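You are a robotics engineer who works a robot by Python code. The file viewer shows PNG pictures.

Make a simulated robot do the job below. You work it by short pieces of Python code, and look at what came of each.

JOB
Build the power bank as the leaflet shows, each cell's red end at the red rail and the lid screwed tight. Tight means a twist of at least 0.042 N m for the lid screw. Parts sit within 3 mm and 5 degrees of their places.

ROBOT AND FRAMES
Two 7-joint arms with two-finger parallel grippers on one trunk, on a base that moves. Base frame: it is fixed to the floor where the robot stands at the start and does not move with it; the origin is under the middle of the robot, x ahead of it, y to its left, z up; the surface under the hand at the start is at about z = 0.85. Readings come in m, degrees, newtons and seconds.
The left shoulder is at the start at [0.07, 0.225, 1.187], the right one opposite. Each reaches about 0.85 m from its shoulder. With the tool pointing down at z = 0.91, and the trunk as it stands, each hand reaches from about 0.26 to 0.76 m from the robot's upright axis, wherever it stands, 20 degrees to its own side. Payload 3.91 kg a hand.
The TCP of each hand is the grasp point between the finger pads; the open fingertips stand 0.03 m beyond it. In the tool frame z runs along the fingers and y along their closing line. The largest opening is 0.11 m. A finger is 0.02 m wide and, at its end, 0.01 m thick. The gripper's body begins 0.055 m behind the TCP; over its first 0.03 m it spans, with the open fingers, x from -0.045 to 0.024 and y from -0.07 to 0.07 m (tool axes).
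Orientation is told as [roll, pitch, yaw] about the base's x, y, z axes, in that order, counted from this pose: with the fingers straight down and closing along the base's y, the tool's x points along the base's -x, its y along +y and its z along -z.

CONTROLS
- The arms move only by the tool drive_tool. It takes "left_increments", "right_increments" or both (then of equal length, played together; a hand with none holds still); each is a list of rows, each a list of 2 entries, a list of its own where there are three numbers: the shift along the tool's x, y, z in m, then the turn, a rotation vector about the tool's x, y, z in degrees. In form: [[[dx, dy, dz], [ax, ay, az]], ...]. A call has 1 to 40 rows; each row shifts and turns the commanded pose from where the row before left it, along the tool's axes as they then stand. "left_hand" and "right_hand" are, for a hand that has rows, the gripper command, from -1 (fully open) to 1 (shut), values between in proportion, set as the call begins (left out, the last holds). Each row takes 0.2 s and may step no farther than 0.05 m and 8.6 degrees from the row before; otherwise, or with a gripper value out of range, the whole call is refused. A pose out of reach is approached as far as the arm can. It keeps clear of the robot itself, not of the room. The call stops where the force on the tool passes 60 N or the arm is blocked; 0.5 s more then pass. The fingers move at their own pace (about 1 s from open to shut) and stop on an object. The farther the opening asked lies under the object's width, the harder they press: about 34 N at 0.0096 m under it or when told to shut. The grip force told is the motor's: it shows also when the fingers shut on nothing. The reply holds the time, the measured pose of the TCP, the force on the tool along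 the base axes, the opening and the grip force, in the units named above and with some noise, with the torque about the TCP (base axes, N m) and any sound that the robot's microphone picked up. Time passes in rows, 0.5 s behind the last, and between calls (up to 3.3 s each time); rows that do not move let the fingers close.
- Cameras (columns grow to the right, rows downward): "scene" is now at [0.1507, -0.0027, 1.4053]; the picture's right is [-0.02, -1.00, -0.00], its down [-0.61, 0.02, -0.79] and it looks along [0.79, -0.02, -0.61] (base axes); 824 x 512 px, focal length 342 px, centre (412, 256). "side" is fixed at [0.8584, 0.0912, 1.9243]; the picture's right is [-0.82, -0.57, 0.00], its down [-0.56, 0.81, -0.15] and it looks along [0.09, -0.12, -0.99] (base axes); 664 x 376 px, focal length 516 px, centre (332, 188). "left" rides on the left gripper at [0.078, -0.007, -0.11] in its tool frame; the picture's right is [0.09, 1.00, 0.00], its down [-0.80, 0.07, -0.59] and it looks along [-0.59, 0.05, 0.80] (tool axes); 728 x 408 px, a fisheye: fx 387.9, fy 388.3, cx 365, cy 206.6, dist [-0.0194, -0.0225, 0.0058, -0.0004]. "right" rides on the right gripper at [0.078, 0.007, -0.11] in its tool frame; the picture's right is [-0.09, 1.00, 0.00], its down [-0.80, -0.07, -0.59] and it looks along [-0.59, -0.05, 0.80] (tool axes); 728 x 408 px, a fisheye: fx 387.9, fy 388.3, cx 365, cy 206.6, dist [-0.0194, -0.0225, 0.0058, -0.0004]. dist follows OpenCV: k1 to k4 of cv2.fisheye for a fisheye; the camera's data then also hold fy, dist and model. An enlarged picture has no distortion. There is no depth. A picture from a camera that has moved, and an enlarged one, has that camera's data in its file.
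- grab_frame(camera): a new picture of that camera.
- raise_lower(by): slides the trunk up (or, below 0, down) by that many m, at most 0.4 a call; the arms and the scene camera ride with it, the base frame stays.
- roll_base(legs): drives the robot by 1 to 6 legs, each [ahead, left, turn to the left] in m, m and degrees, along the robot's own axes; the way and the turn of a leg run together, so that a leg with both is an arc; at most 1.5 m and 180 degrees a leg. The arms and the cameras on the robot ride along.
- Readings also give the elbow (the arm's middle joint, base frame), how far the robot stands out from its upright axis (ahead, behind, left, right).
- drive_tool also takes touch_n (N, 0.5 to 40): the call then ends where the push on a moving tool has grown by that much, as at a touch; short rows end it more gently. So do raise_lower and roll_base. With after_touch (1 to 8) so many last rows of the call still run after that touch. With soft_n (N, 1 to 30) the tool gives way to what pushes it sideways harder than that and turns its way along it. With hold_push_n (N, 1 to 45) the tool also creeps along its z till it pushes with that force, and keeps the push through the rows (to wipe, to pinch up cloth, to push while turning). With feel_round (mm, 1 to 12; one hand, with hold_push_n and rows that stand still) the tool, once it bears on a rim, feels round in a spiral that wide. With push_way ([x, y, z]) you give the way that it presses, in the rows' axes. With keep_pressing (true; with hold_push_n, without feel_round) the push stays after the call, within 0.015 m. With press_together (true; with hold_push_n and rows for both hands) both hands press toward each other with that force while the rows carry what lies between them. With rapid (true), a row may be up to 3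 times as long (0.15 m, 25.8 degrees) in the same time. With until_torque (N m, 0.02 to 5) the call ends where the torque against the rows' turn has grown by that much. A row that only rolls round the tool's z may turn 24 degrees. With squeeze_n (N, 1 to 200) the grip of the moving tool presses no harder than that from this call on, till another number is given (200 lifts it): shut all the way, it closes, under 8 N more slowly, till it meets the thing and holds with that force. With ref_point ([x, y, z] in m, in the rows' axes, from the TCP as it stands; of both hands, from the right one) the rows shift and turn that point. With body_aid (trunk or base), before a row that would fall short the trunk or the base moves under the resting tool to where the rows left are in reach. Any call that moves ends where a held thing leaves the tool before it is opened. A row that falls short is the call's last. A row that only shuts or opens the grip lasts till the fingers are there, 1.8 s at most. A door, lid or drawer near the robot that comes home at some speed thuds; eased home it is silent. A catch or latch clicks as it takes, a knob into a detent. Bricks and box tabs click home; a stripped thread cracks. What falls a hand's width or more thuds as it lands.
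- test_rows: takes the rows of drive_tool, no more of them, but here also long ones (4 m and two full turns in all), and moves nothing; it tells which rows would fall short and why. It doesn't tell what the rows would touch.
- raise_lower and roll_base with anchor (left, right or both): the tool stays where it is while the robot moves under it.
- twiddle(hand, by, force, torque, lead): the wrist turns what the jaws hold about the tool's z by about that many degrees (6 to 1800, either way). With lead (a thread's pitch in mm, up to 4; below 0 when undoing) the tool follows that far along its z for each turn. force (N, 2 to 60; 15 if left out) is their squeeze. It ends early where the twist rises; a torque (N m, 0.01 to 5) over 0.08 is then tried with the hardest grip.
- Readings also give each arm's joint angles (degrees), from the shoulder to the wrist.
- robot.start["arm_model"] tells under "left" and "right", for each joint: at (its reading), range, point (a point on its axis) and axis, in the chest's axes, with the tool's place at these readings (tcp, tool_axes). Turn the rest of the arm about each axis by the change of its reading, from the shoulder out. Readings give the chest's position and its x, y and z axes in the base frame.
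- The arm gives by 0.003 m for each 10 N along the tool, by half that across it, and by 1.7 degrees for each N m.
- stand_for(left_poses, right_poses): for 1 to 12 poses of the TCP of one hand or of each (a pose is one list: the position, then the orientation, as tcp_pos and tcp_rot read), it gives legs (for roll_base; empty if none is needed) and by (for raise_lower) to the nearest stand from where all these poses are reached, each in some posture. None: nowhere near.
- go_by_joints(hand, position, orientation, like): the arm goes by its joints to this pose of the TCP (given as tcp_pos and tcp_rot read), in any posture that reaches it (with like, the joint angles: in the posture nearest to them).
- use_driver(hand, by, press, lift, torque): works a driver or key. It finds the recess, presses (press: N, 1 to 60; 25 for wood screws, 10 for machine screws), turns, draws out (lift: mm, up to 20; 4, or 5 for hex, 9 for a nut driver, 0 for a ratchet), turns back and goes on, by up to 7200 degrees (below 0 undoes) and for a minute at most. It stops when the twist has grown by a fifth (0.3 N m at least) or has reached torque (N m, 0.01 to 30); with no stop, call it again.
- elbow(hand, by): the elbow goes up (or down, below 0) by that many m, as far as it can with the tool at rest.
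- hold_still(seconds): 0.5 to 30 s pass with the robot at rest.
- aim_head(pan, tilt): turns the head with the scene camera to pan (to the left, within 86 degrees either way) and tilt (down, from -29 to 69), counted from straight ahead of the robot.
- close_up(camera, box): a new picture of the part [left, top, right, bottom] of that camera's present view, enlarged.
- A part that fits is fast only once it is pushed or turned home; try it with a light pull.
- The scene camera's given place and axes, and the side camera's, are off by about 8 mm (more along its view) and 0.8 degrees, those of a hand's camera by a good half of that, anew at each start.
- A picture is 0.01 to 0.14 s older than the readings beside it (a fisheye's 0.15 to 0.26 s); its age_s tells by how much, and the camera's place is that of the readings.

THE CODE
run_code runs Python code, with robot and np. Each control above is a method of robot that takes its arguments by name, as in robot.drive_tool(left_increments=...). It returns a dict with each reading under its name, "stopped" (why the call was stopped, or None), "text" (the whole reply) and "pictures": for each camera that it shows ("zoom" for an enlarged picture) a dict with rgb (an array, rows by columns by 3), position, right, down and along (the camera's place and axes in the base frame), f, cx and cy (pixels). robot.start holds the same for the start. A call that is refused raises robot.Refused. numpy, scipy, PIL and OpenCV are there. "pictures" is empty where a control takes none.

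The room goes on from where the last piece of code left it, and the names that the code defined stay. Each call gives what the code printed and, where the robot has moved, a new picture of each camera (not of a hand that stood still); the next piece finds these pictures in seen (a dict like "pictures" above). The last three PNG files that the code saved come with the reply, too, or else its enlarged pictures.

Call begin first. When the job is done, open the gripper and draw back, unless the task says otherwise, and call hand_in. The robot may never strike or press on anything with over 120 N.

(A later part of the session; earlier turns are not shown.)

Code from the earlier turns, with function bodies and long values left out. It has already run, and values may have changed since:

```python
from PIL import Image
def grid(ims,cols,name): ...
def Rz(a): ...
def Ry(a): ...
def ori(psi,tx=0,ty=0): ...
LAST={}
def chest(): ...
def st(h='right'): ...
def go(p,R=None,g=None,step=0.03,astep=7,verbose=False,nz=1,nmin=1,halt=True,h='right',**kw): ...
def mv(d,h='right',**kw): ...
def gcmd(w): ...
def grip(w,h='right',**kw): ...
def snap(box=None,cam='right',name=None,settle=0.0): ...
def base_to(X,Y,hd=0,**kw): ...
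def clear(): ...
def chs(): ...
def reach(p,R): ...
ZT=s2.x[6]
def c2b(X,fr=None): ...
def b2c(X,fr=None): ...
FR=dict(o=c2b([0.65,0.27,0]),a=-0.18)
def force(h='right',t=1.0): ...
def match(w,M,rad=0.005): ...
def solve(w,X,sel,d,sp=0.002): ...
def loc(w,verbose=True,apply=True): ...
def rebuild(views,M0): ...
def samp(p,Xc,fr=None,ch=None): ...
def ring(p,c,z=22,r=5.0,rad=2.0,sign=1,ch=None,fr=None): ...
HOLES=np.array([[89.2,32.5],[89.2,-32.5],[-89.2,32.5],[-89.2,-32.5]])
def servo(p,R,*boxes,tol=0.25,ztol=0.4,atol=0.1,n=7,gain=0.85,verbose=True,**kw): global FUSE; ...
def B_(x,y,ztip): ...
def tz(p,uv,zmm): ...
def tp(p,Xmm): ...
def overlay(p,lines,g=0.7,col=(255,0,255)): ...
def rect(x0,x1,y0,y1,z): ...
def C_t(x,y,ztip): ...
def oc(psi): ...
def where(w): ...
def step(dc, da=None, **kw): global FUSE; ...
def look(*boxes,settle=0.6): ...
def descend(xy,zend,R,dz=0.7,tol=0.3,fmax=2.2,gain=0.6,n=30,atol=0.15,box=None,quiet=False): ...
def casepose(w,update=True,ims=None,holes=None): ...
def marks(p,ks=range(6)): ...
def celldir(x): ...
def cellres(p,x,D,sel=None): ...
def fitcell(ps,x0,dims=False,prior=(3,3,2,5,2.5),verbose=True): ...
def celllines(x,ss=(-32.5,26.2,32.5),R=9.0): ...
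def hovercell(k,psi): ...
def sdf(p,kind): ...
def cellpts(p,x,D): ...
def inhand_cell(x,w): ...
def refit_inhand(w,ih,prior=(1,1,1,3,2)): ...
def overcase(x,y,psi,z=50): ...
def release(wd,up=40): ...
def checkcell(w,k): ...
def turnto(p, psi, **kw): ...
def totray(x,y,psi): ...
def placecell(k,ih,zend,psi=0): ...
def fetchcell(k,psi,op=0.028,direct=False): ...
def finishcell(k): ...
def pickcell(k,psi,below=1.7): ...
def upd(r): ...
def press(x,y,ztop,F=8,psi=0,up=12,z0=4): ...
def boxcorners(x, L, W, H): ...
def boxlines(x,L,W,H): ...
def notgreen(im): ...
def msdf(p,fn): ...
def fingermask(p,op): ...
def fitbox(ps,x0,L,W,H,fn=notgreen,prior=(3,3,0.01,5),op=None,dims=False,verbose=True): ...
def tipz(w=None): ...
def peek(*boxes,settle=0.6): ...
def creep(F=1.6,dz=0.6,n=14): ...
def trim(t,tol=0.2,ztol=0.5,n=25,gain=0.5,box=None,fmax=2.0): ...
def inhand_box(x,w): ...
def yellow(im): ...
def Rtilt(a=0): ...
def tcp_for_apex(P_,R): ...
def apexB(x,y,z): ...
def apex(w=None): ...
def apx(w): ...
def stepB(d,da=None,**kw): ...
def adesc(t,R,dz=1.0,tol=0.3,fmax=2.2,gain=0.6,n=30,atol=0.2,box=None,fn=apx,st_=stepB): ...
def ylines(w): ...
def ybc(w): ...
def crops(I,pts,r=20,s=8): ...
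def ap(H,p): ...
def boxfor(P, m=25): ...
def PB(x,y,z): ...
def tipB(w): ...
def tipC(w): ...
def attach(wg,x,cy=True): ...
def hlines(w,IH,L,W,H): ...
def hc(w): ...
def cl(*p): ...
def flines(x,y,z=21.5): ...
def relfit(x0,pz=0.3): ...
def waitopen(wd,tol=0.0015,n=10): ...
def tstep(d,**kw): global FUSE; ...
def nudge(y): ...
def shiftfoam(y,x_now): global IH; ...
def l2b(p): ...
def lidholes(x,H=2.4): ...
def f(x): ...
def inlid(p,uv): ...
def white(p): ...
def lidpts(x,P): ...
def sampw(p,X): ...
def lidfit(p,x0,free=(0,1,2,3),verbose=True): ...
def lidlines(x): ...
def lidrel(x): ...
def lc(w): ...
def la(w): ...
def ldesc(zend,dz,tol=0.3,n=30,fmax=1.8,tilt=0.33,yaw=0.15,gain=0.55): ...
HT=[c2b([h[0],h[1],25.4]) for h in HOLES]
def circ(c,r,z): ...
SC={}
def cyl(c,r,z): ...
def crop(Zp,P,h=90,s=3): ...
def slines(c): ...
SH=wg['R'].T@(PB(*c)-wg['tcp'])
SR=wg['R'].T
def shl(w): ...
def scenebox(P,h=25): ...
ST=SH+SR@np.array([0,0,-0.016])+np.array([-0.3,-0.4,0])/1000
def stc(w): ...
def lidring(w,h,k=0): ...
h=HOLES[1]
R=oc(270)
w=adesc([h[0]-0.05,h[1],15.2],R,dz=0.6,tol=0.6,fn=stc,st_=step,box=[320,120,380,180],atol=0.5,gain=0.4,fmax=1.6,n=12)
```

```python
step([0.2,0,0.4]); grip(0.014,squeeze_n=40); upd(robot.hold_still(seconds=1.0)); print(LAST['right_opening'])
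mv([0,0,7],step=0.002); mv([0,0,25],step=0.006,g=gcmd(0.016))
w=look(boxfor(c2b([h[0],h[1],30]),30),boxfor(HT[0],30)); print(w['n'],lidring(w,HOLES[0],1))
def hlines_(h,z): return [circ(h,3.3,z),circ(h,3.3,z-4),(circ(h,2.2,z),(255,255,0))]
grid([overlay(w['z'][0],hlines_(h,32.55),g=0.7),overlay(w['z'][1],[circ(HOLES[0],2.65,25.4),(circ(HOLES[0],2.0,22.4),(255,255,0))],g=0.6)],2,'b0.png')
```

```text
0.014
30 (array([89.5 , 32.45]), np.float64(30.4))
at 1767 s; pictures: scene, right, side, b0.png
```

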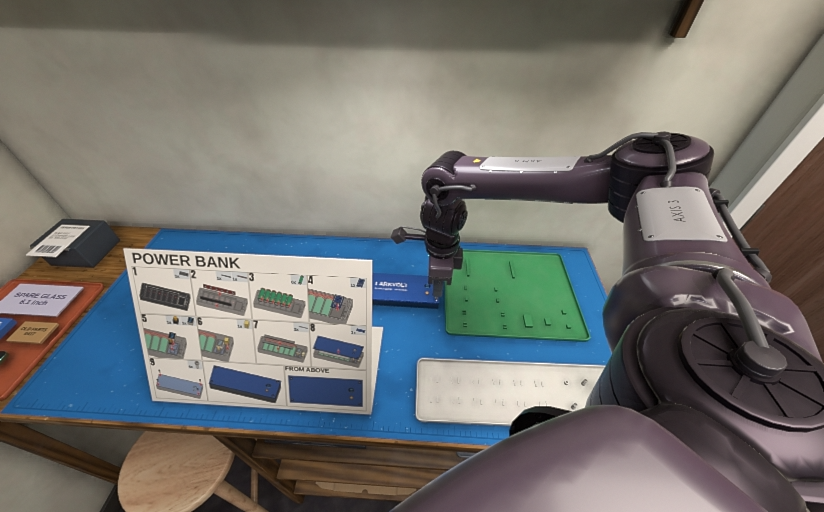

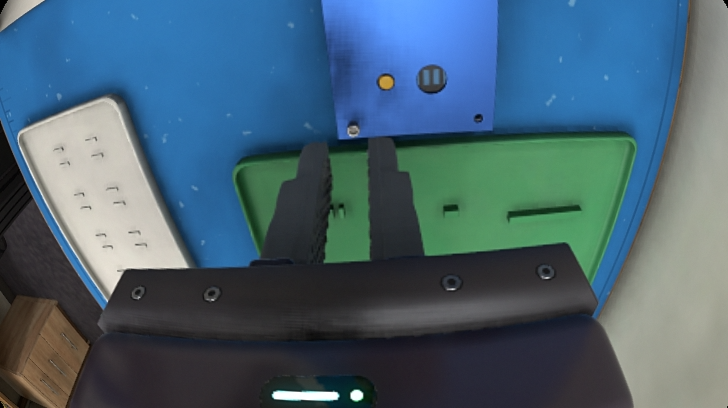

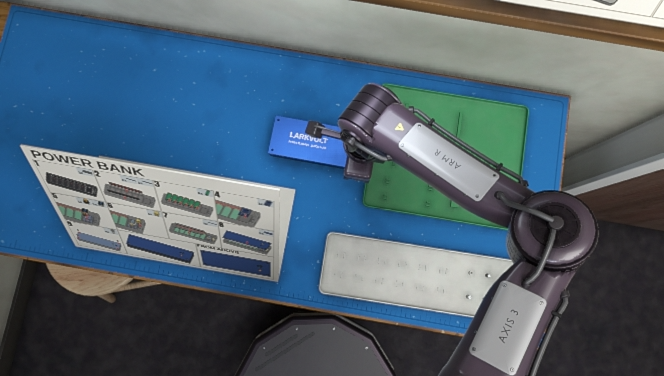

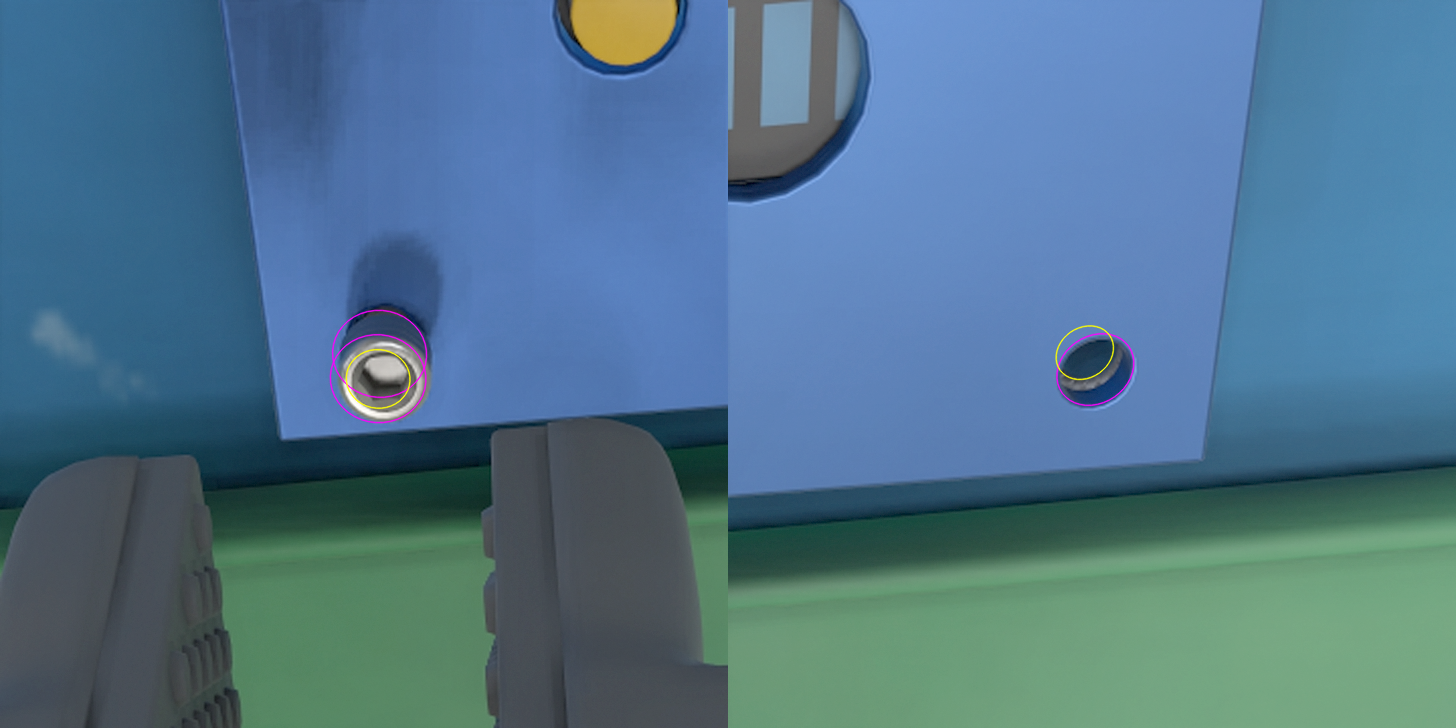

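```python
go(B_(-330,250,80),ori(270))
base_to(-0.46,-0.325,41)
st(); w=look(); print(w['n'],tipB(w),np.round((w['t0'][0]-w['tcp'])*1000,1),chest()[0],clear())
for h in HOLES: print(h,[reach(C_t(h[0],h[1],z),oc(ps)) for z in (30,170) for ps in (270,)])
for P in [(-164,82,15),(-92,108,110),(-92,108,190)]: print(P,reach(B_(*P),ori(270)))
```

```text
base [-0.464 -0.325 40.7  ] None chest z 1.3218
R p [-361.6  240.8  961.1] rd [0. 0. 0.] rot [ -0.2   0.  -91.1] F [-0.4 -0.2 -0.8] open 16.1 grip 0.1 q [  83   89 -101  107  -72   -5 -120]
14 [-361.8978  242.1516   80.2102] [ 0.1 -1.3 -1.1] [-0.4636 -0.3213  1.3207] [np.float64(0.105), np.float64(0.238)]
[89.2 32.5] [(23, 66), (10, 76)]
[ 89.2 -32.5] [(23, 85), (8, 94)]
[-89.2  32.5] [(20, 36), (14, 53)]
[-89.2 -32.5] [(23, 64), (15, 76)]
(-164, 82, 15) (23, 120)
(-92, 108, 110) (10, 118)
(-92, 108, 190) (-99, None)
at 1772 s; pictures: scene, right, left, side, 4169_zoom.png, 4170_zoom.png
```

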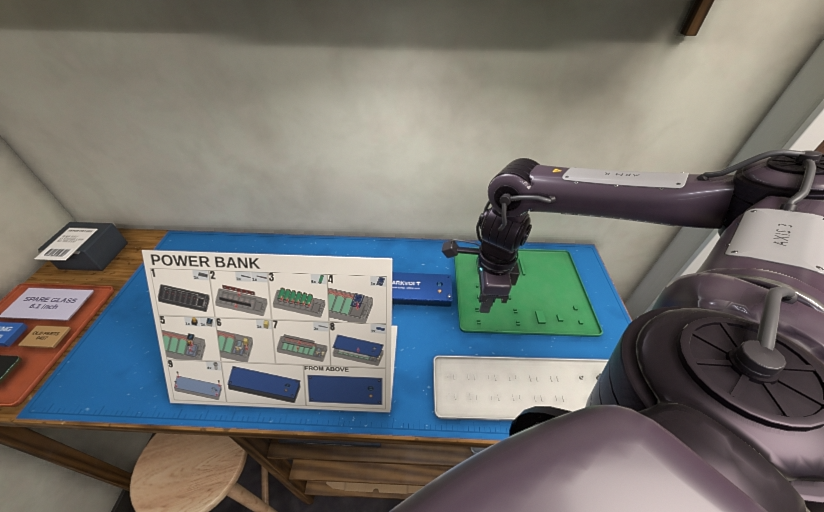

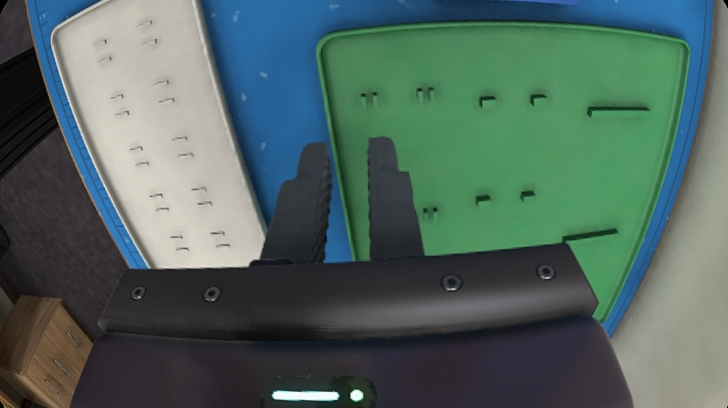

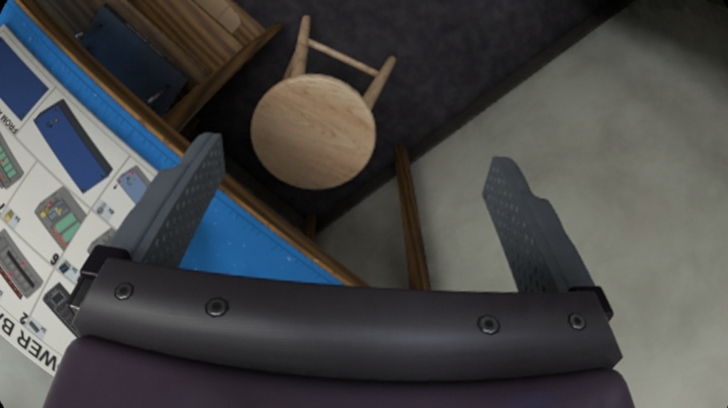

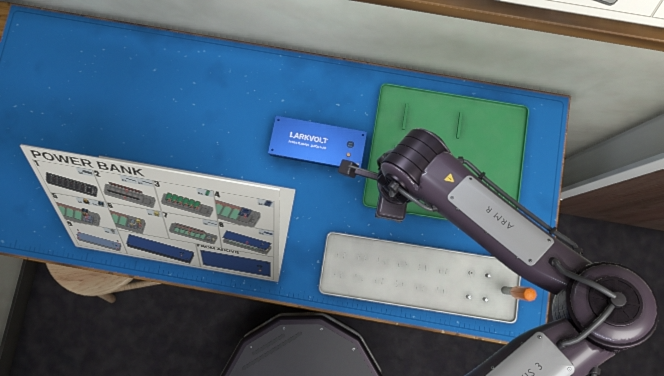

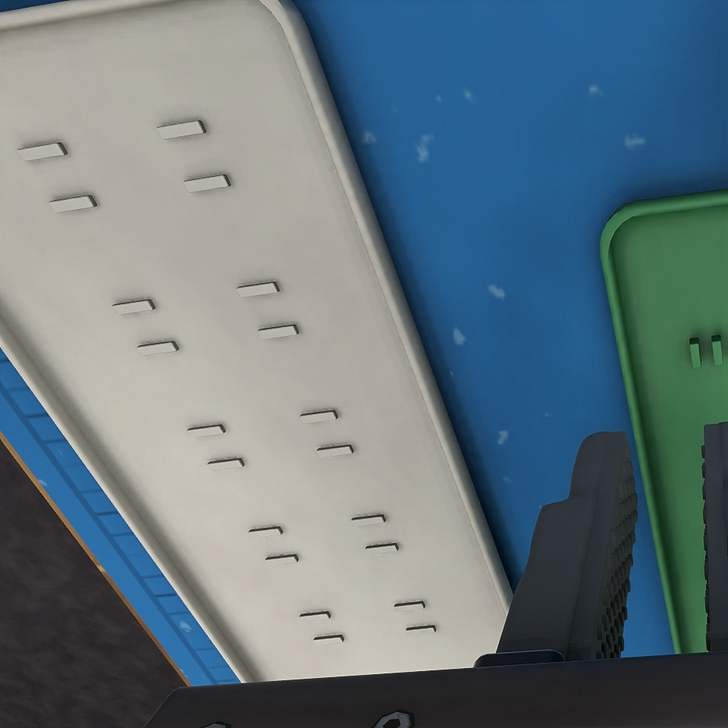

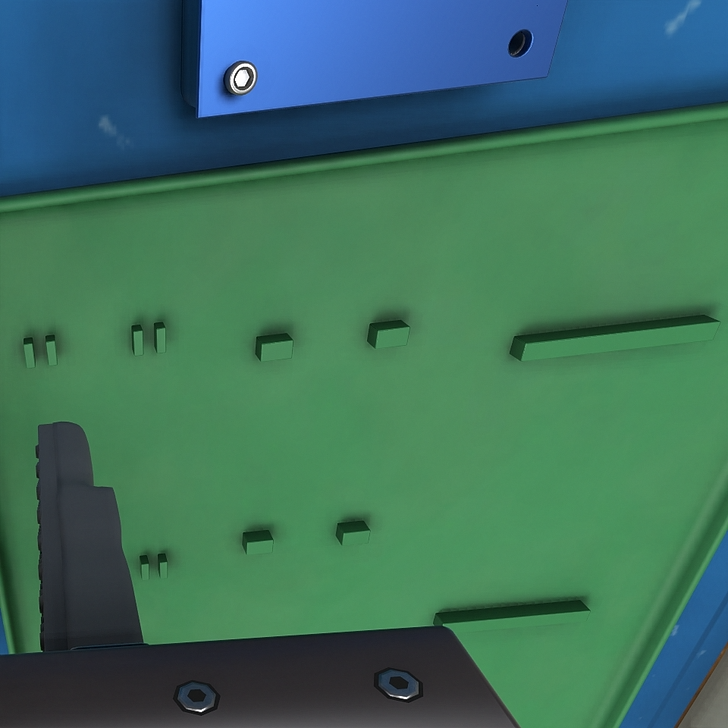

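```python
c=SC['A'][0]
go(B_(-215,c[1],55),ori(270),verbose=True); w=look(); print(w['n'],clear())
go(B_(-180,c[1],40),ori(270)); go(B_(c[0],c[1],26),ori(270),step=0.004,touch_n=4,verbose=True)
w=adesc([c[0],c[1],15.6],ori(270),dz=3.5,tol=0.5,fn=tipB,box=[310,130,390,210],atol=0.3,gain=0.5,n=20)
Image.fromarray(overlay(w['z'][0],slines(c),g=1)).save('b1.png')
```

```text
R p [-215.1   81.7  937.1] rd [-1.   0.5  0.2] rot [ -0.01  -0.   -89.99] F [ 0.  -0.2 -0.1] open 16.1 grip 0.1 q [  73  128 -112  130  -55  -14 -143]
8 [np.float64(0.206), np.float64(0.092)]
R p [-163.6   81.6  908. ] rd [ 0.8  0.2 -0.5] rot [ -0.   0. -90.] F [-0.6  0.2 -0.1] open 16.1 grip 0.0 q [  72  130 -119  122  -47  -11 -154]
   [-164.33   82.88   25.41] [-0.   -0.04  0.03] [-0.3 -0.3  0.4] 7
   [-164.22   82.91   25.43] [-0.01 -0.07  0.04] [0.2 0.8 0.3] 7
   [-163.95   81.65   25.92] [-0.03 -0.06  0.04] [ 0.8  0.3 -0.2] 8
   [-164.2    81.53   22.45] [-0.05 -0.08  0.03] [ 0.2 -0.8  0. ] 8
   [-163.43   81.54   21.96] [-0.04 -0.08  0.02] [-0.1 -0.4  0. ] 8
   [-163.95   81.49   18.77] [-0.04 -0.09  0.01] [-0.4  0.4 -0.2] 7
   [-163.84   81.38   15.57] [-0.04 -0.1   0.  ] [-0.7 -0.2  0.9] 7
at 1786 s; pictures: scene, right, side, b1.png
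```

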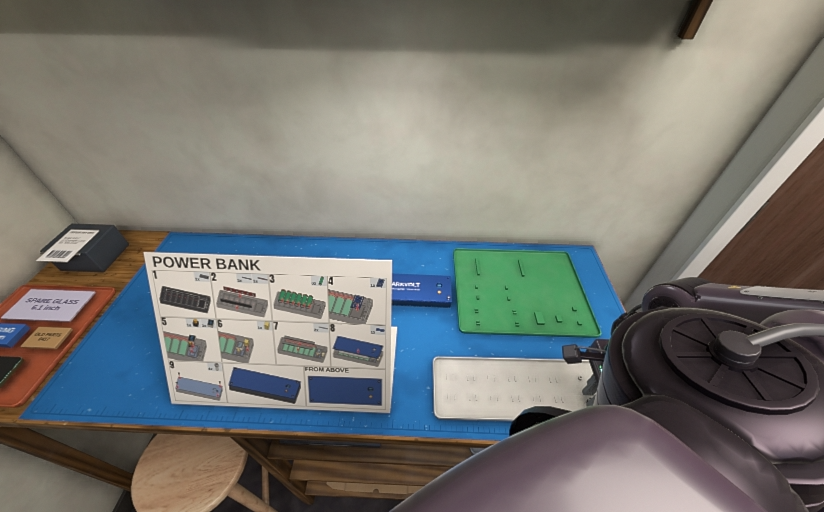

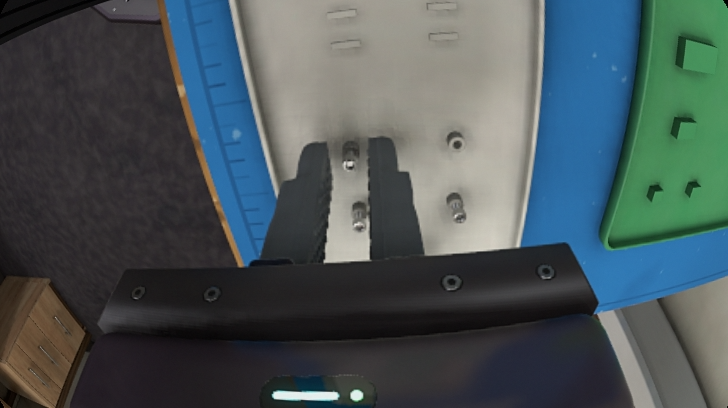

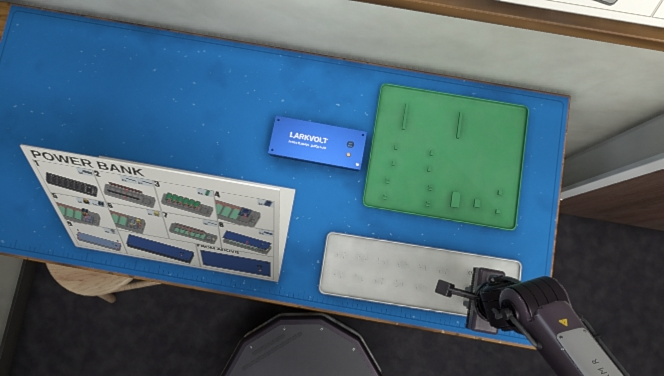

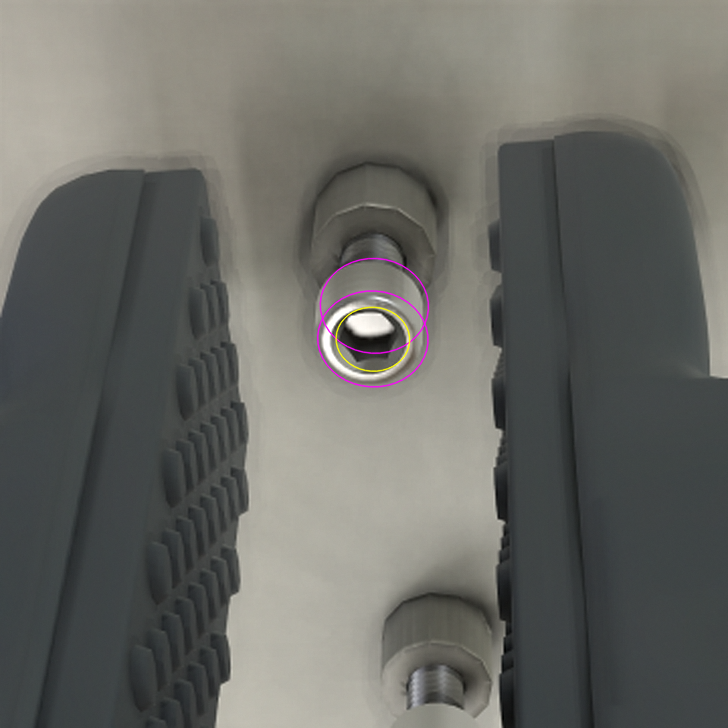

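```python
def takescrew(c,box=[320,125,380,185]):
    global SH,SR
    grip(0,squeeze_n=15); upd(robot.hold_still(seconds=1.0)); st()
    wg=look(box); print(wg['F'])
    SH=wg['R'].T@(PB(*c)-wg['tcp']); print(SH*1000); SH[1]=0; SR=wg['R'].T
    mv([0,0,9],step=0.0015,touch_n=6); print(force(t=0.5)); mv([0,0,20],step=0.005)
    w=look(box); print(LAST['right_opening']); return wg,w
wg,w=takescrew(c)
h=HOLES[2]; R=oc(270)
go(B_(-230,150,70),ori(270)); go(C_t(0,20,70),R); go(C_t(h[0],h[1],56),R,verbose=True); print(clear())
w2=look([320,110,380,170]); print(w2['n'],lidring(w2,h))
grid([overlay(w['z'][0],shl(w),g=1),overlay(w2['z'][0],shl(w2)+[circ(h,2.65,25.4),(circ(h,2.0,22.4),(255,255,0))],g=0.6)],2,'b0.png')
```

```text
R p [-163.8   81.4  897.6] rd [ 1.  -0.3 -0.2] rot [ -0.1    0.03 -90.  ] F [-0.5  0.2  1.4] open 6.1 grip 13.9 q [  75  128 -123  120  -46  -12 -155]
[-0.4593  0.4348  1.    ]
[ 0.4076 -0.3034 24.2312]
[-0.1146 -0.7189 -0.4   ]
0.0061
R p [-607.3  368.9  938.3] rd [-1.   0.3  0.8] rot [ -0.01   0.   -90.15] F [-0.1  0.6 -0.3] open 6.1 grip 13.5 q [  82   30 -104   39  -73    9 -128]
[np.float64(0.094), np.float64(0.36)]
27 (array([-89.1 ,  32.25]), np.float64(35.0))
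at 1800 s; pictures: scene, right, side, b0.png
```

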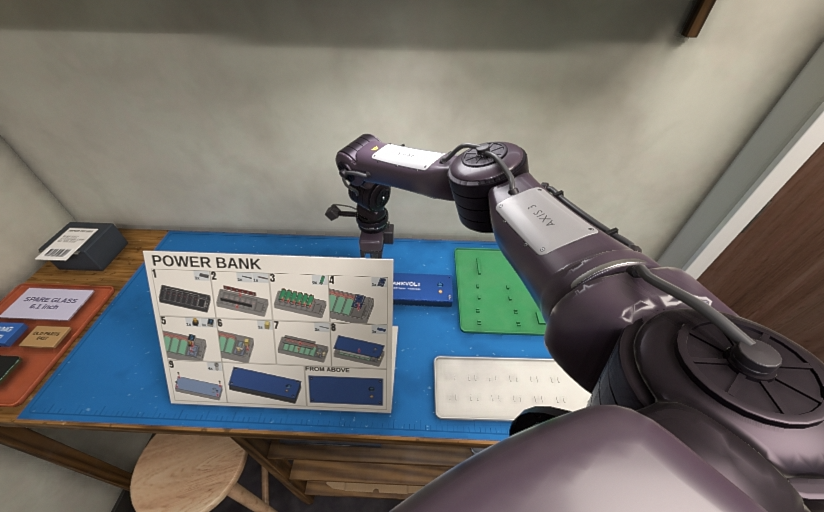

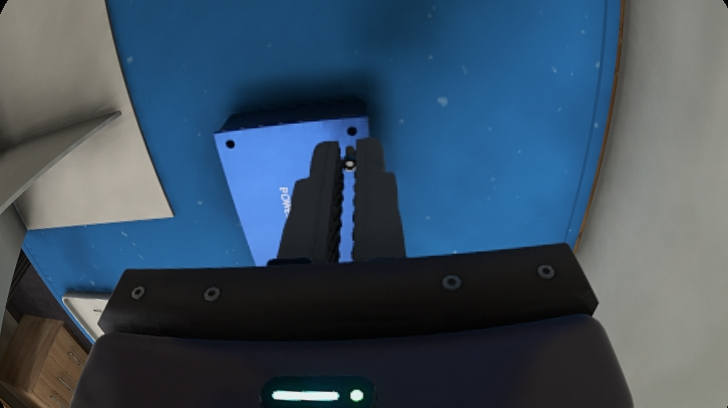

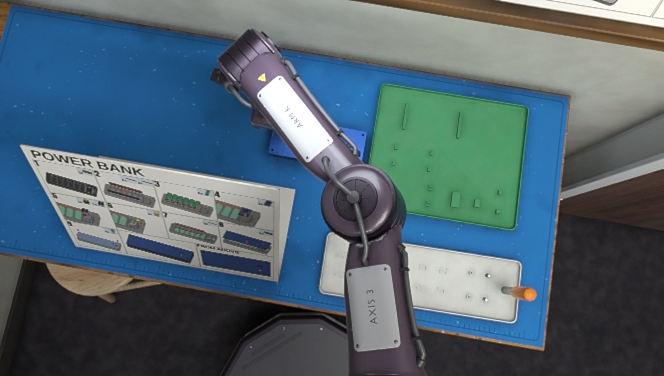

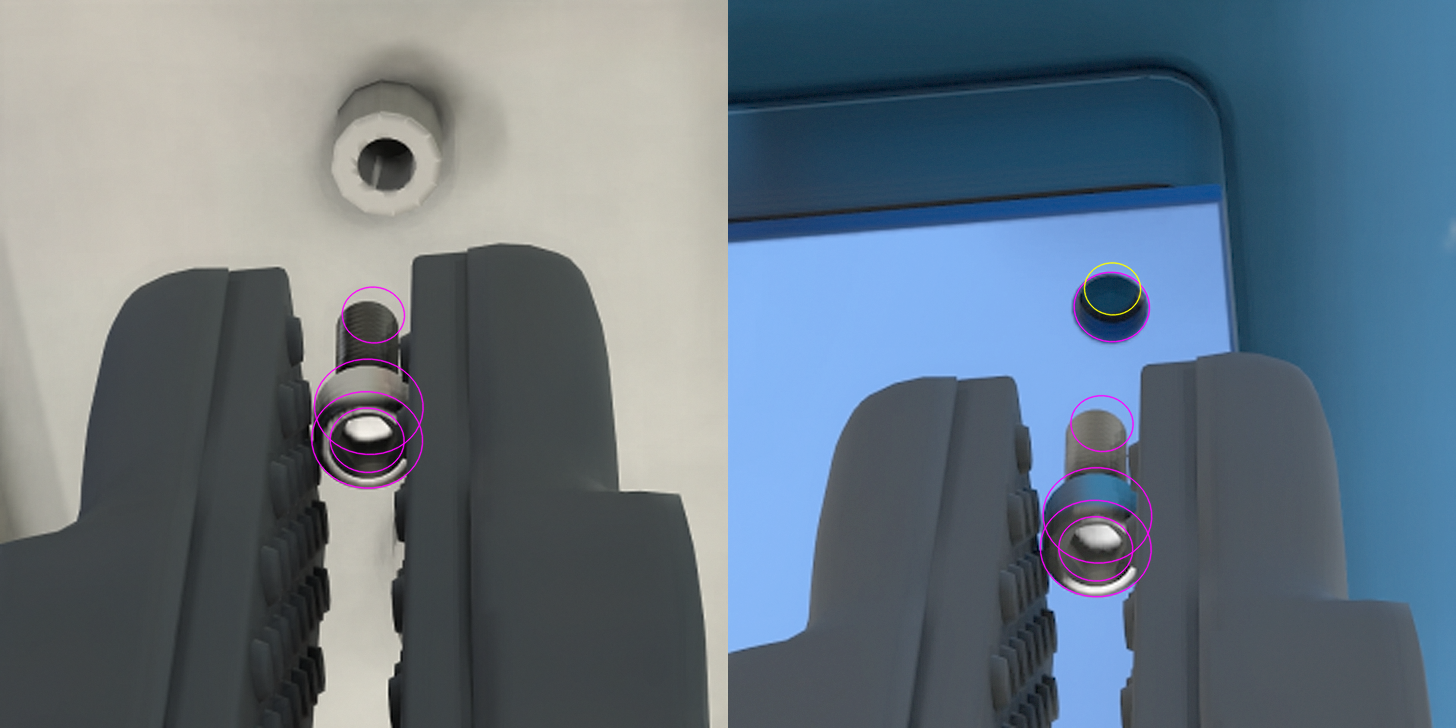

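```python
ST=SH+SR@np.array([0,0,-0.016])+np.array([-0.58,-0.3,0])/1000
def feed(t,R,zlow=15.4):
    go(c2b([t[0],t[1],31])-R@ST,R,step=0.008)
    w=adesc([t[0],t[1],26.8],R,dz=2.5,tol=0.4,fn=stc,st_=step,atol=0.35,gain=0.5)
    for i in range(30):
        w=look([320,120,380,180],settle=0.8); c=stc(w); F=Rz(-FR['a'])@w['F']; print('  >',np.round(c,2),np.round(F,1),w['n'])
        if F[2]>2.0 or c[2]<zlow or not w['ok']: break
        e=np.array(t)-c[:2]; d=np.zeros(3)
        for k in (0,1):
            if abs(F[k])>1.5 and c[2]<25: d[k]=0.3*np.sign(F[k])
            elif abs(e[k])>0.25: d[k]=0.4*e[k]
        d[2]=-0.7 if (np.abs(e).max()<0.55 or c[2]<21) and np.abs(F[:2]).max()<2.2 else 0
        step(d)
    return w
w=feed((-89.1,32.45),R)
Image.fromarray(overlay(w['z'][0],shl(w)+[(circ(h,2.65,25.4),(255,255,0))],g=0.7)).save('b1.png')
```

```text
[-87.96  31.59  30.79] [-0.14  0.01 -0.13] [ 0.2 -0.1 -0.4] 27
   [-88.4   31.22  30.85] [-0.14  0.   -0.14] [ 0.4  0.4 -0.5] 25
   [-88.92  31.95  30.86] [-0.14 -0.01 -0.14] [ 0.1 -0.3 -0.6] 25
   [-89.49  32.8   29.89] [-0.15 -0.01 -0.15] [-0.6 -0.3  0.2] 26
   [-89.06  32.73  27.91] [-0.14  0.   -0.15] [ 0.3 -0.   0.1] 25
   [-89.22  32.52  27.  ] [-0.14 -0.01 -0.14] [-0.1 -0.3 -1. ] 24
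  > [-89.29  32.43  26.99] [ 0.4 -1.  -0.9] 25
  > [-89.23  32.47  26.99] [ 0.  -0.1  0.1] 24
  > [-88.64  32.34  25.53] [-0.2  1.1  0.4] 24
  > [-89.23  32.19  24.54] [ 0.6  0.3 -0.8] 25
  > [-88.8   32.12  24.59] [ 0.5 -0.7 -0.7] 25
  > [-89.39  31.97  23.59] [-0.7  0.4  0.3] 26
  > [-89.39  31.97  23.61] [-0.2 -0.1  0.5] 25
  > [-89.05  32.94  22.69] [-0.1  0.   0.2] 25
  > [-88.99  32.7   21.62] [-0.2 -0.9 -0.1] 25
  > [-88.95  32.73  21.65] [-0.5 -0.9  0.2] 25
  > [-89.53  32.7   20.66] [ 0.3 -0.7 -0.7] 25
  > [-89.17  32.68  19.67] [0.5 1.  0.5] 25
  > [-89.07  32.07  19.18] [ 0.   0.3 -0.6] 24
  > [-89.07  32.26  18.4 ] [-2.1 -0.3  0.1] 24
  > [-89.08  32.34  17.46] [-1.1 -0.4  0.9] 24
  > [-89.05  32.34  17.45] [-0.1  0.4  2.9] 24
at 1829 s; pictures: scene, right, side, b1.png
```

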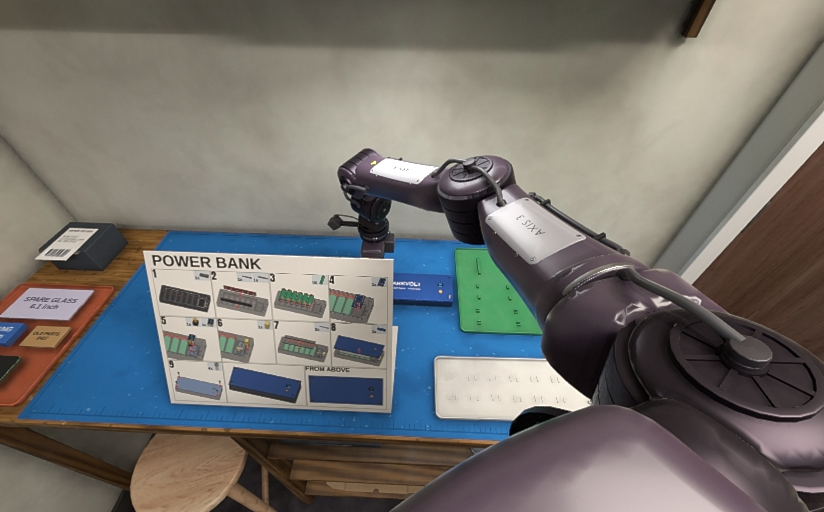

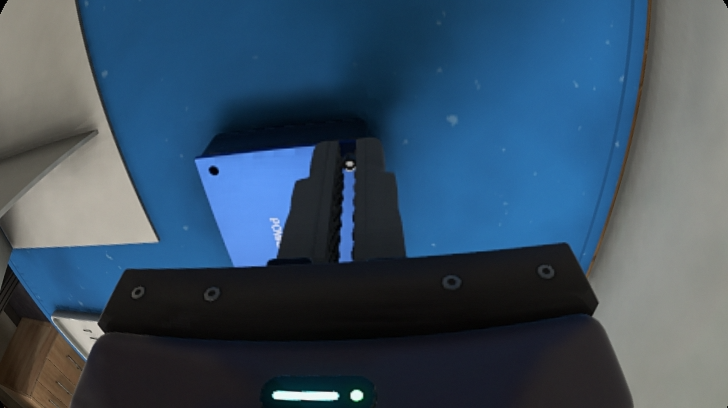

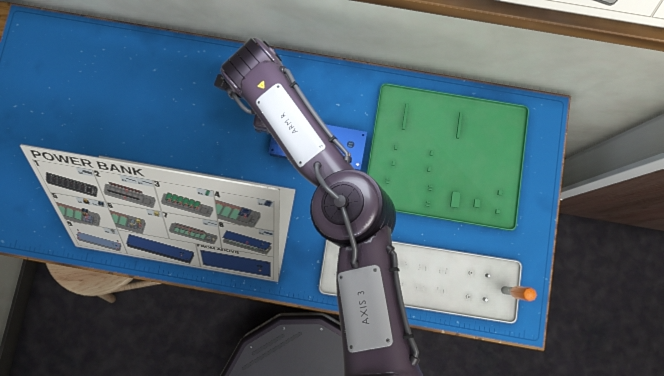

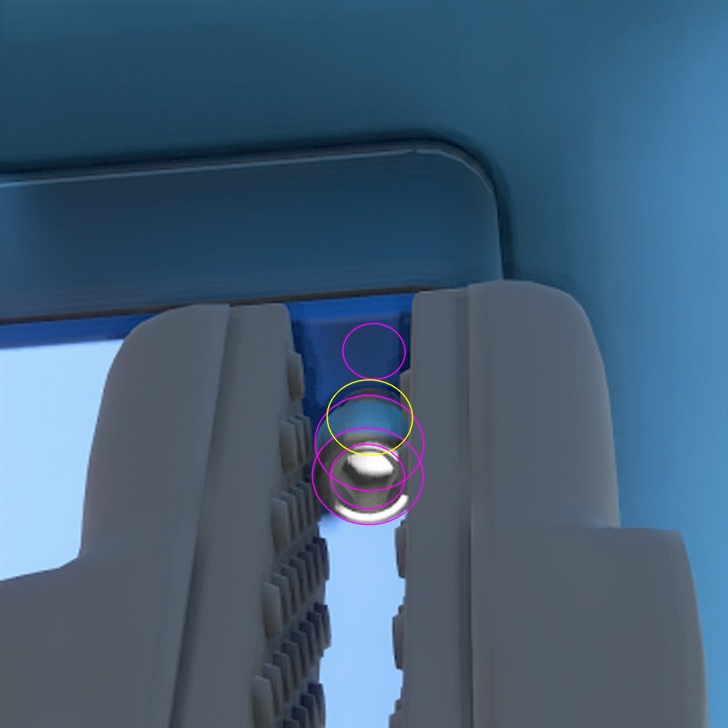

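```python
step([0,0,0.4]); grip(0.014,squeeze_n=40); upd(robot.hold_still(seconds=1.0)); print(LAST['right_opening'])
mv([0,0,8],step=0.002); mv([0,0,25],step=0.006,g=gcmd(0.016))
go(C_t(-75,5,60),R)
w=look(boxfor(c2b([h[0],h[1],30]),30),boxfor(HT[3],30)); print(w['n'],lidring(w,HOLES[3],1))
grid([overlay(w['z'][0],hlines_(h,32.55),g=0.7),overlay(w['z'][1],[circ(HOLES[3],2.65,25.4),(circ(HOLES[3],2.0,22.4),(255,255,0))],g=0.6)],2,'b0.png')
```

```text
0.014
30 (array([-88.7 , -32.45]), np.float64(35.0))
at 1836 s; pictures: scene, right, side, b0.png
```

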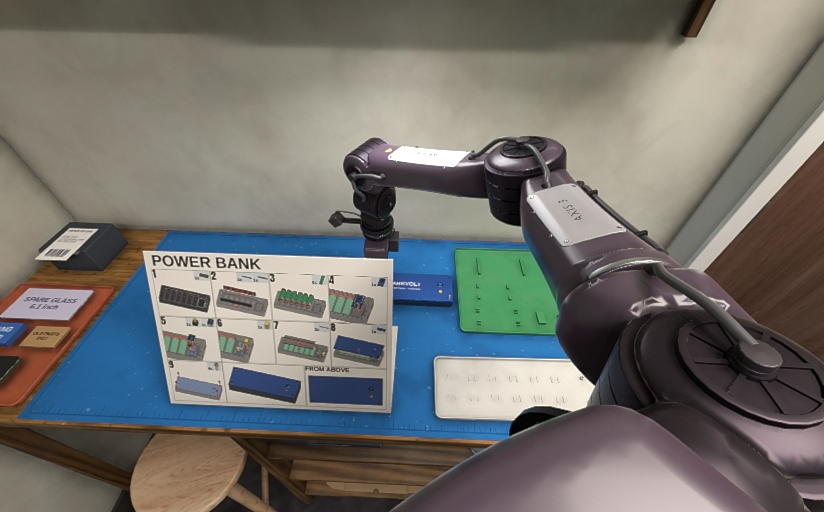

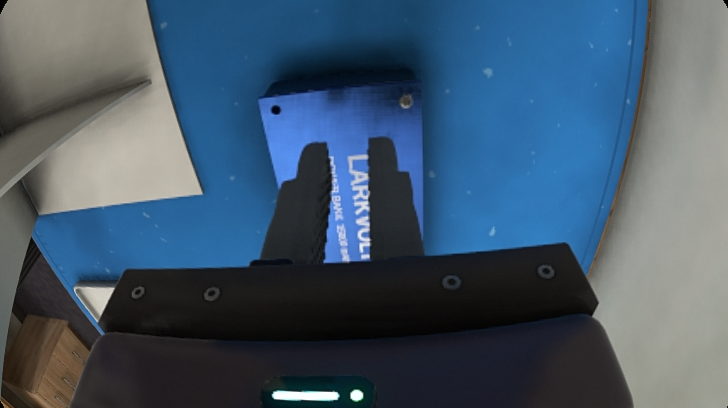

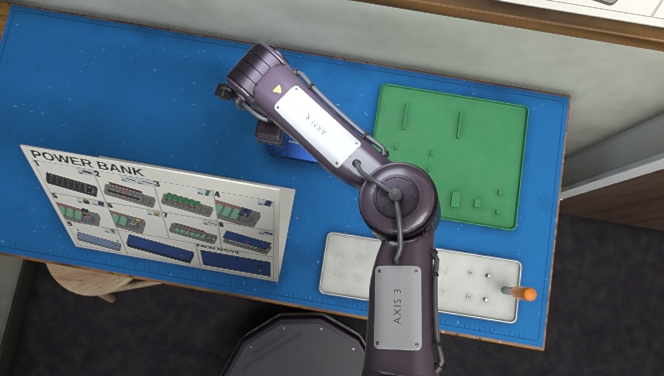

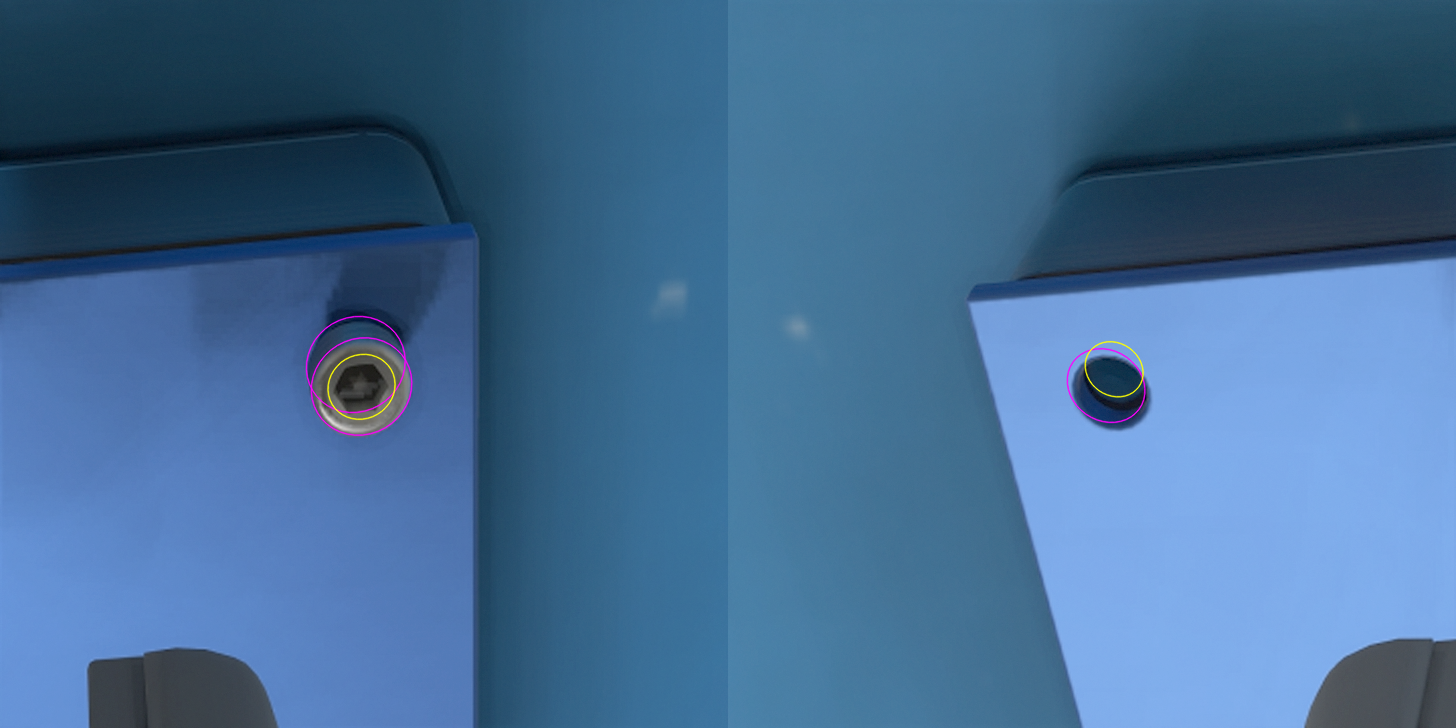

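```python
def Rl(a=0,psi=270): return Rz(a+psi-270)@Ry(-25)@ori(270)
GP=np.array([0.0055,0,0.0288])
def gp_(w): return (w['tcp']+w['R']@GP-[0,0,ZT])*1000
for k in 'CD':
    c=SC[k][0]
    for dz in (0,45): print(k,dz,reach(PB(c[0],c[1],c[2]-4+dz)-Rl()@GP,Rl()))
for i in (0,3):
    for ps in (270,225,180,135,90):
        print(HOLES[i],ps,[reach(c2b([*HOLES[i],z])-Rl(0,ps)@GP,Rl(0,ps)) for z in (28,60)])
print(Rl()[:,2])
```

```text
C 0 (23, 120)
C 45 (17, 126)
D 0 (24, 113)
D 45 (15, 119)
[89.2 32.5] 270 [(10, 46), (7, 51)]
[89.2 32.5] 225 [(-99, None), (-99, None)]
[89.2 32.5] 180 [(-99, None), (-99, None)]
[89.2 32.5] 135 [(20, 33), (20, 42)]
[89.2 32.5] 90 [(40, 69), (36, 73)]
[-89.2 -32.5] 270 [(-99, None), (-99, None)]
[-89.2 -32.5] 225 [(-99, None), (-99, None)]
[-89.2 -32.5] 180 [(-99, None), (-99, None)]
[-89.2 -32.5] 135 [(30, 52), (27, 57)]
[-89.2 -32.5] 90 [(41, 78), (40, 82)]
[ 0.4226  0.     -0.9063]
at 1836 s; pictures: none, as the robot has not moved
```

```python
c=SC['D'][0]; RT=Rl()
go(C_t(30,-20,75),oc(270)); go(B_(-260,150,65),ori(270),verbose=True)
go(PB(-200,c[1],55)-RT@GP,RT,step=0.012,astep=3,verbose=True); w=look(); print(w['n'],gp_(w),clear())
go(PB(c[0]-10,c[1],40)-RT@GP,RT,step=0.008,touch_n=4); go(PB(c[0],c[1],29)-RT@GP,RT,step=0.004,touch_n=4,verbose=True)
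w=look([310,120,390,200]); print(w['n'],gp_(w))
zs=snap([440,230,560,330],'side')
grid([overlay(w['z'][0],slines(c),g=1),zs['rgb']],2,'b1.png')
```

```text
R p [-259.9  150.1  947. ] rd [ 0.4  0.4 -0. ] rot [ -0.   0. -90.] F [ 0.1 -0.4 -0.2] open 16.1 grip 0.1 q [  74  113 -103  123  -64   -9 -132]
R p [-207.1  130.3  936.1] rd [0.7 0.3 0.3] rot [ 24.97  -0.   -90.  ] F [0.5 0.8 0.5] open 16.1 grip 0.1 q [  67  101 -102  122  -80  -26 -115]
9 [-199.6905  131.3974   54.138 ] [np.float64(0.174), np.float64(0.123)]
R p [-138.   130.2  910.2] rd [-1.4 -0.5  1. ] rot [ 25.01  -0.   -90.  ] F [-0.1  0.5 -0.1] open 16.1 grip 0.1 q [  68  108 -112  115  -67  -28 -130]
9 [-132.1409  130.4326   29.2004]
at 1849 s; pictures: scene, right, side, b1.png
```

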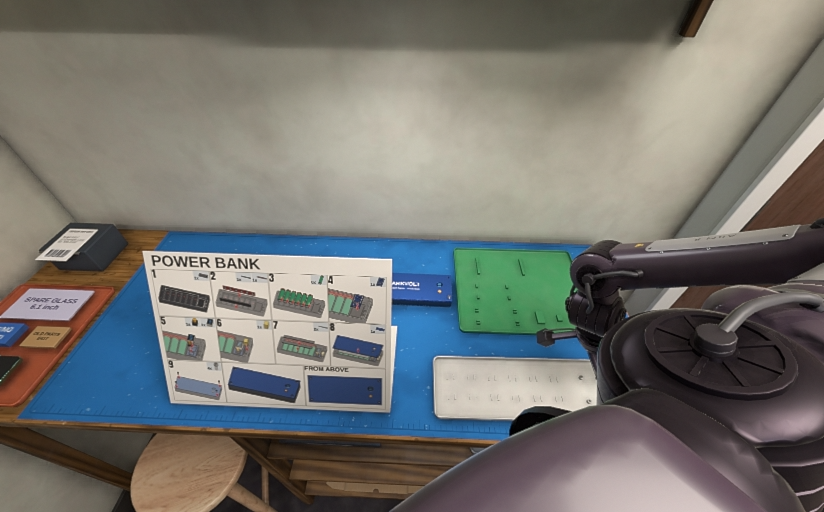

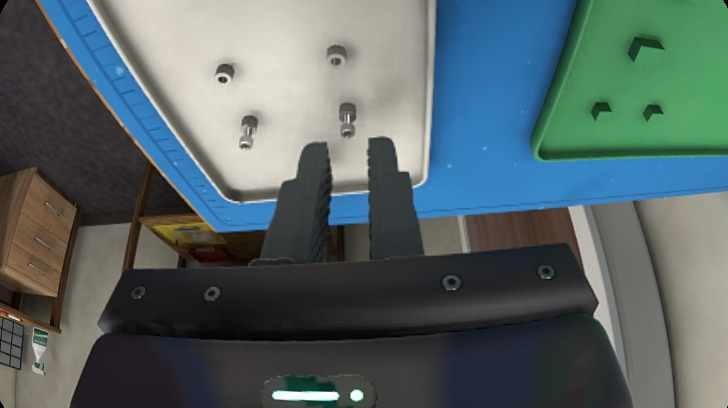

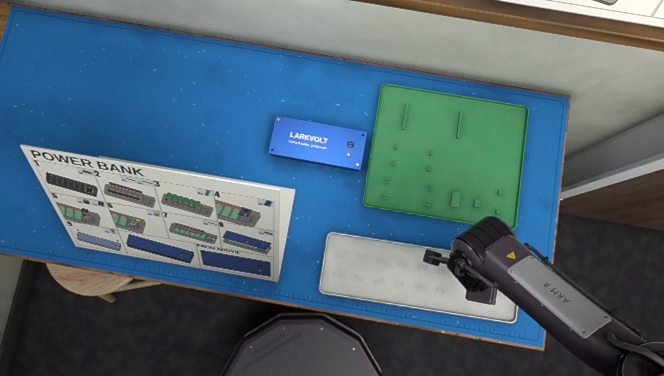

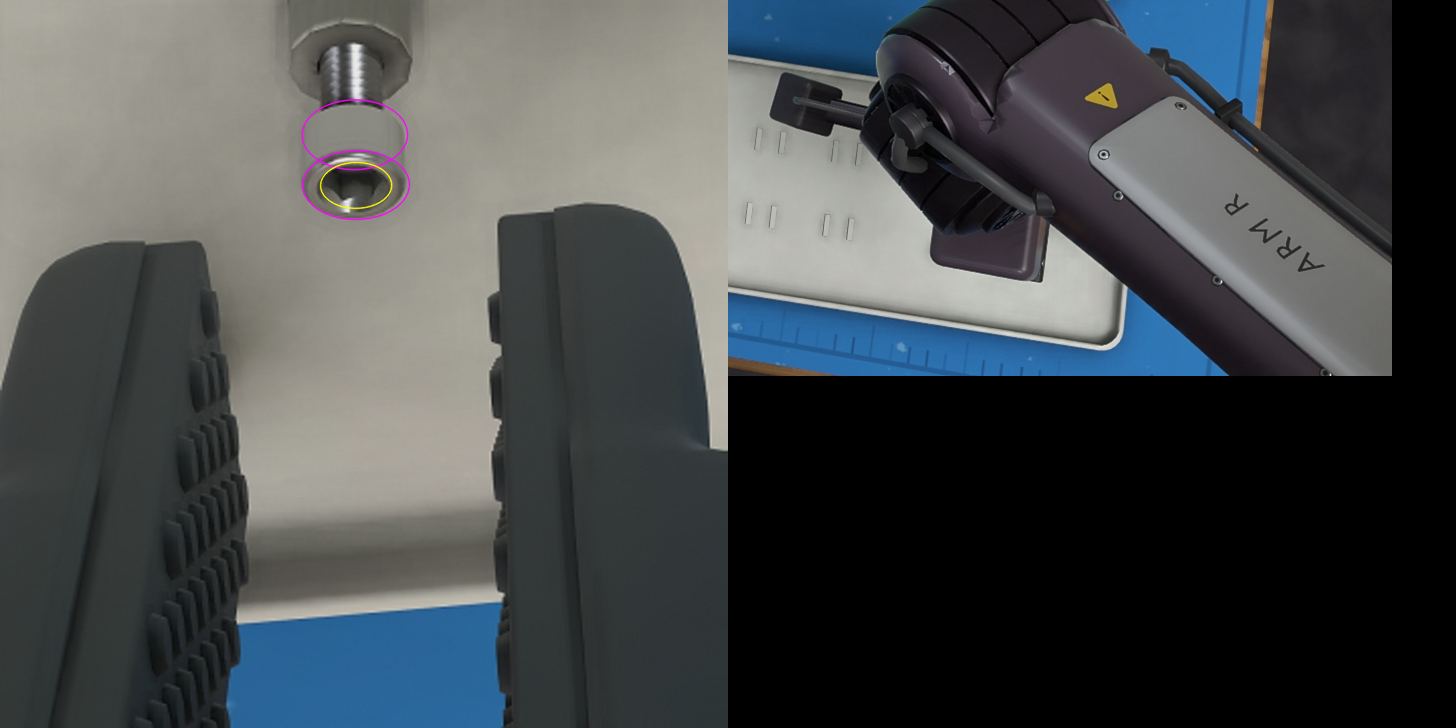

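```python
w=adesc([c[0],c[1],15.8],RT,dz=3.0,tol=0.5,fn=gp_,box=[320,120,380,180],atol=0.3,gain=0.5,n=24)
w0=w; print(gp_(w))
if abs(gp_(w)[2]-15.6)<0.7 and w['F'][2]<2.2 and abs(w['F'][0])<2.5:
    wg,w=takescrew(c,box=[320,115,380,175])
grid([overlay(w0['z'][0],slines(c),g=1),overlay(w['z'][0],shl(w),g=1)],2,'b0.png')
```

```text
[-132.15  130.54   29.16] [0.11 0.26 0.02] [-0.2  0.5  1.2] 9
   [-131.28  130.57   29.55] [0.11 0.25 0.03] [ 0.2  1.2 -0.6] 9
   [-130.95  130.77   26.29] [0.11 0.24 0.02] [-0.2 -0.  -0.4] 9
   [-130.05  130.94   26.5 ] [0.12 0.26 0.04] [-0.5  0.7 -0.3] 9
   [-130.22  129.96   25.83] [0.11 0.26 0.03] [-0.4  0.7  0.1] 9
   [-130.17  129.99   25.82] [0.11 0.28 0.03] [-0.3 -0.3  0. ] 9
   [-131.38  130.     26.17] [0.1  0.27 0.02] [-0.3 -0.6  0.5] 9
   [-131.35  129.95   26.21] [0.11 0.27 0.03] [ 0.3 -0.1  0.5] 10
   [-130.53  130.     26.65] [0.11 0.26 0.03] [-0.4  0.3  0.1] 9
   [-131.31  130.06   23.44] [0.11 0.27 0.  ] [-0.4  0.7  0.5] 9
   [-131.26  130.1    23.53] [0.11 0.25 0.02] [ 0.7 -0.1 -0.1] 9
   [-130.97  130.06   20.84] [0.12 0.26 0.01] [-1.3  1.  -0.8] 9
   [-130.53  130.2    17.87] [0.12 0.25 0.01] [-0.4 -0.1 -0.4] 10
   [-130.96  130.27   15.15] [0.13 0.26 0.01] [ 0.1  0.6 -0.1] 9
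[-130.9598  130.2691   15.1503]
R p [-138.3  130.3  896.3] rd [-0.7 -1.3  0.5] rot [ 25.26  -0.13 -90.01] F [-0.4  0.7  1.6] open 5.7 grip 15.6 q [  66  106 -113  114  -64  -28 -130]
[0.5071 1.0876 2.5   ]
[ 3.3069 -0.0252 25.5072]
[ 0.2841 -0.5738 -0.7   ]
0.0057
at 1871 s; pictures: scene, right, side, b0.png
```

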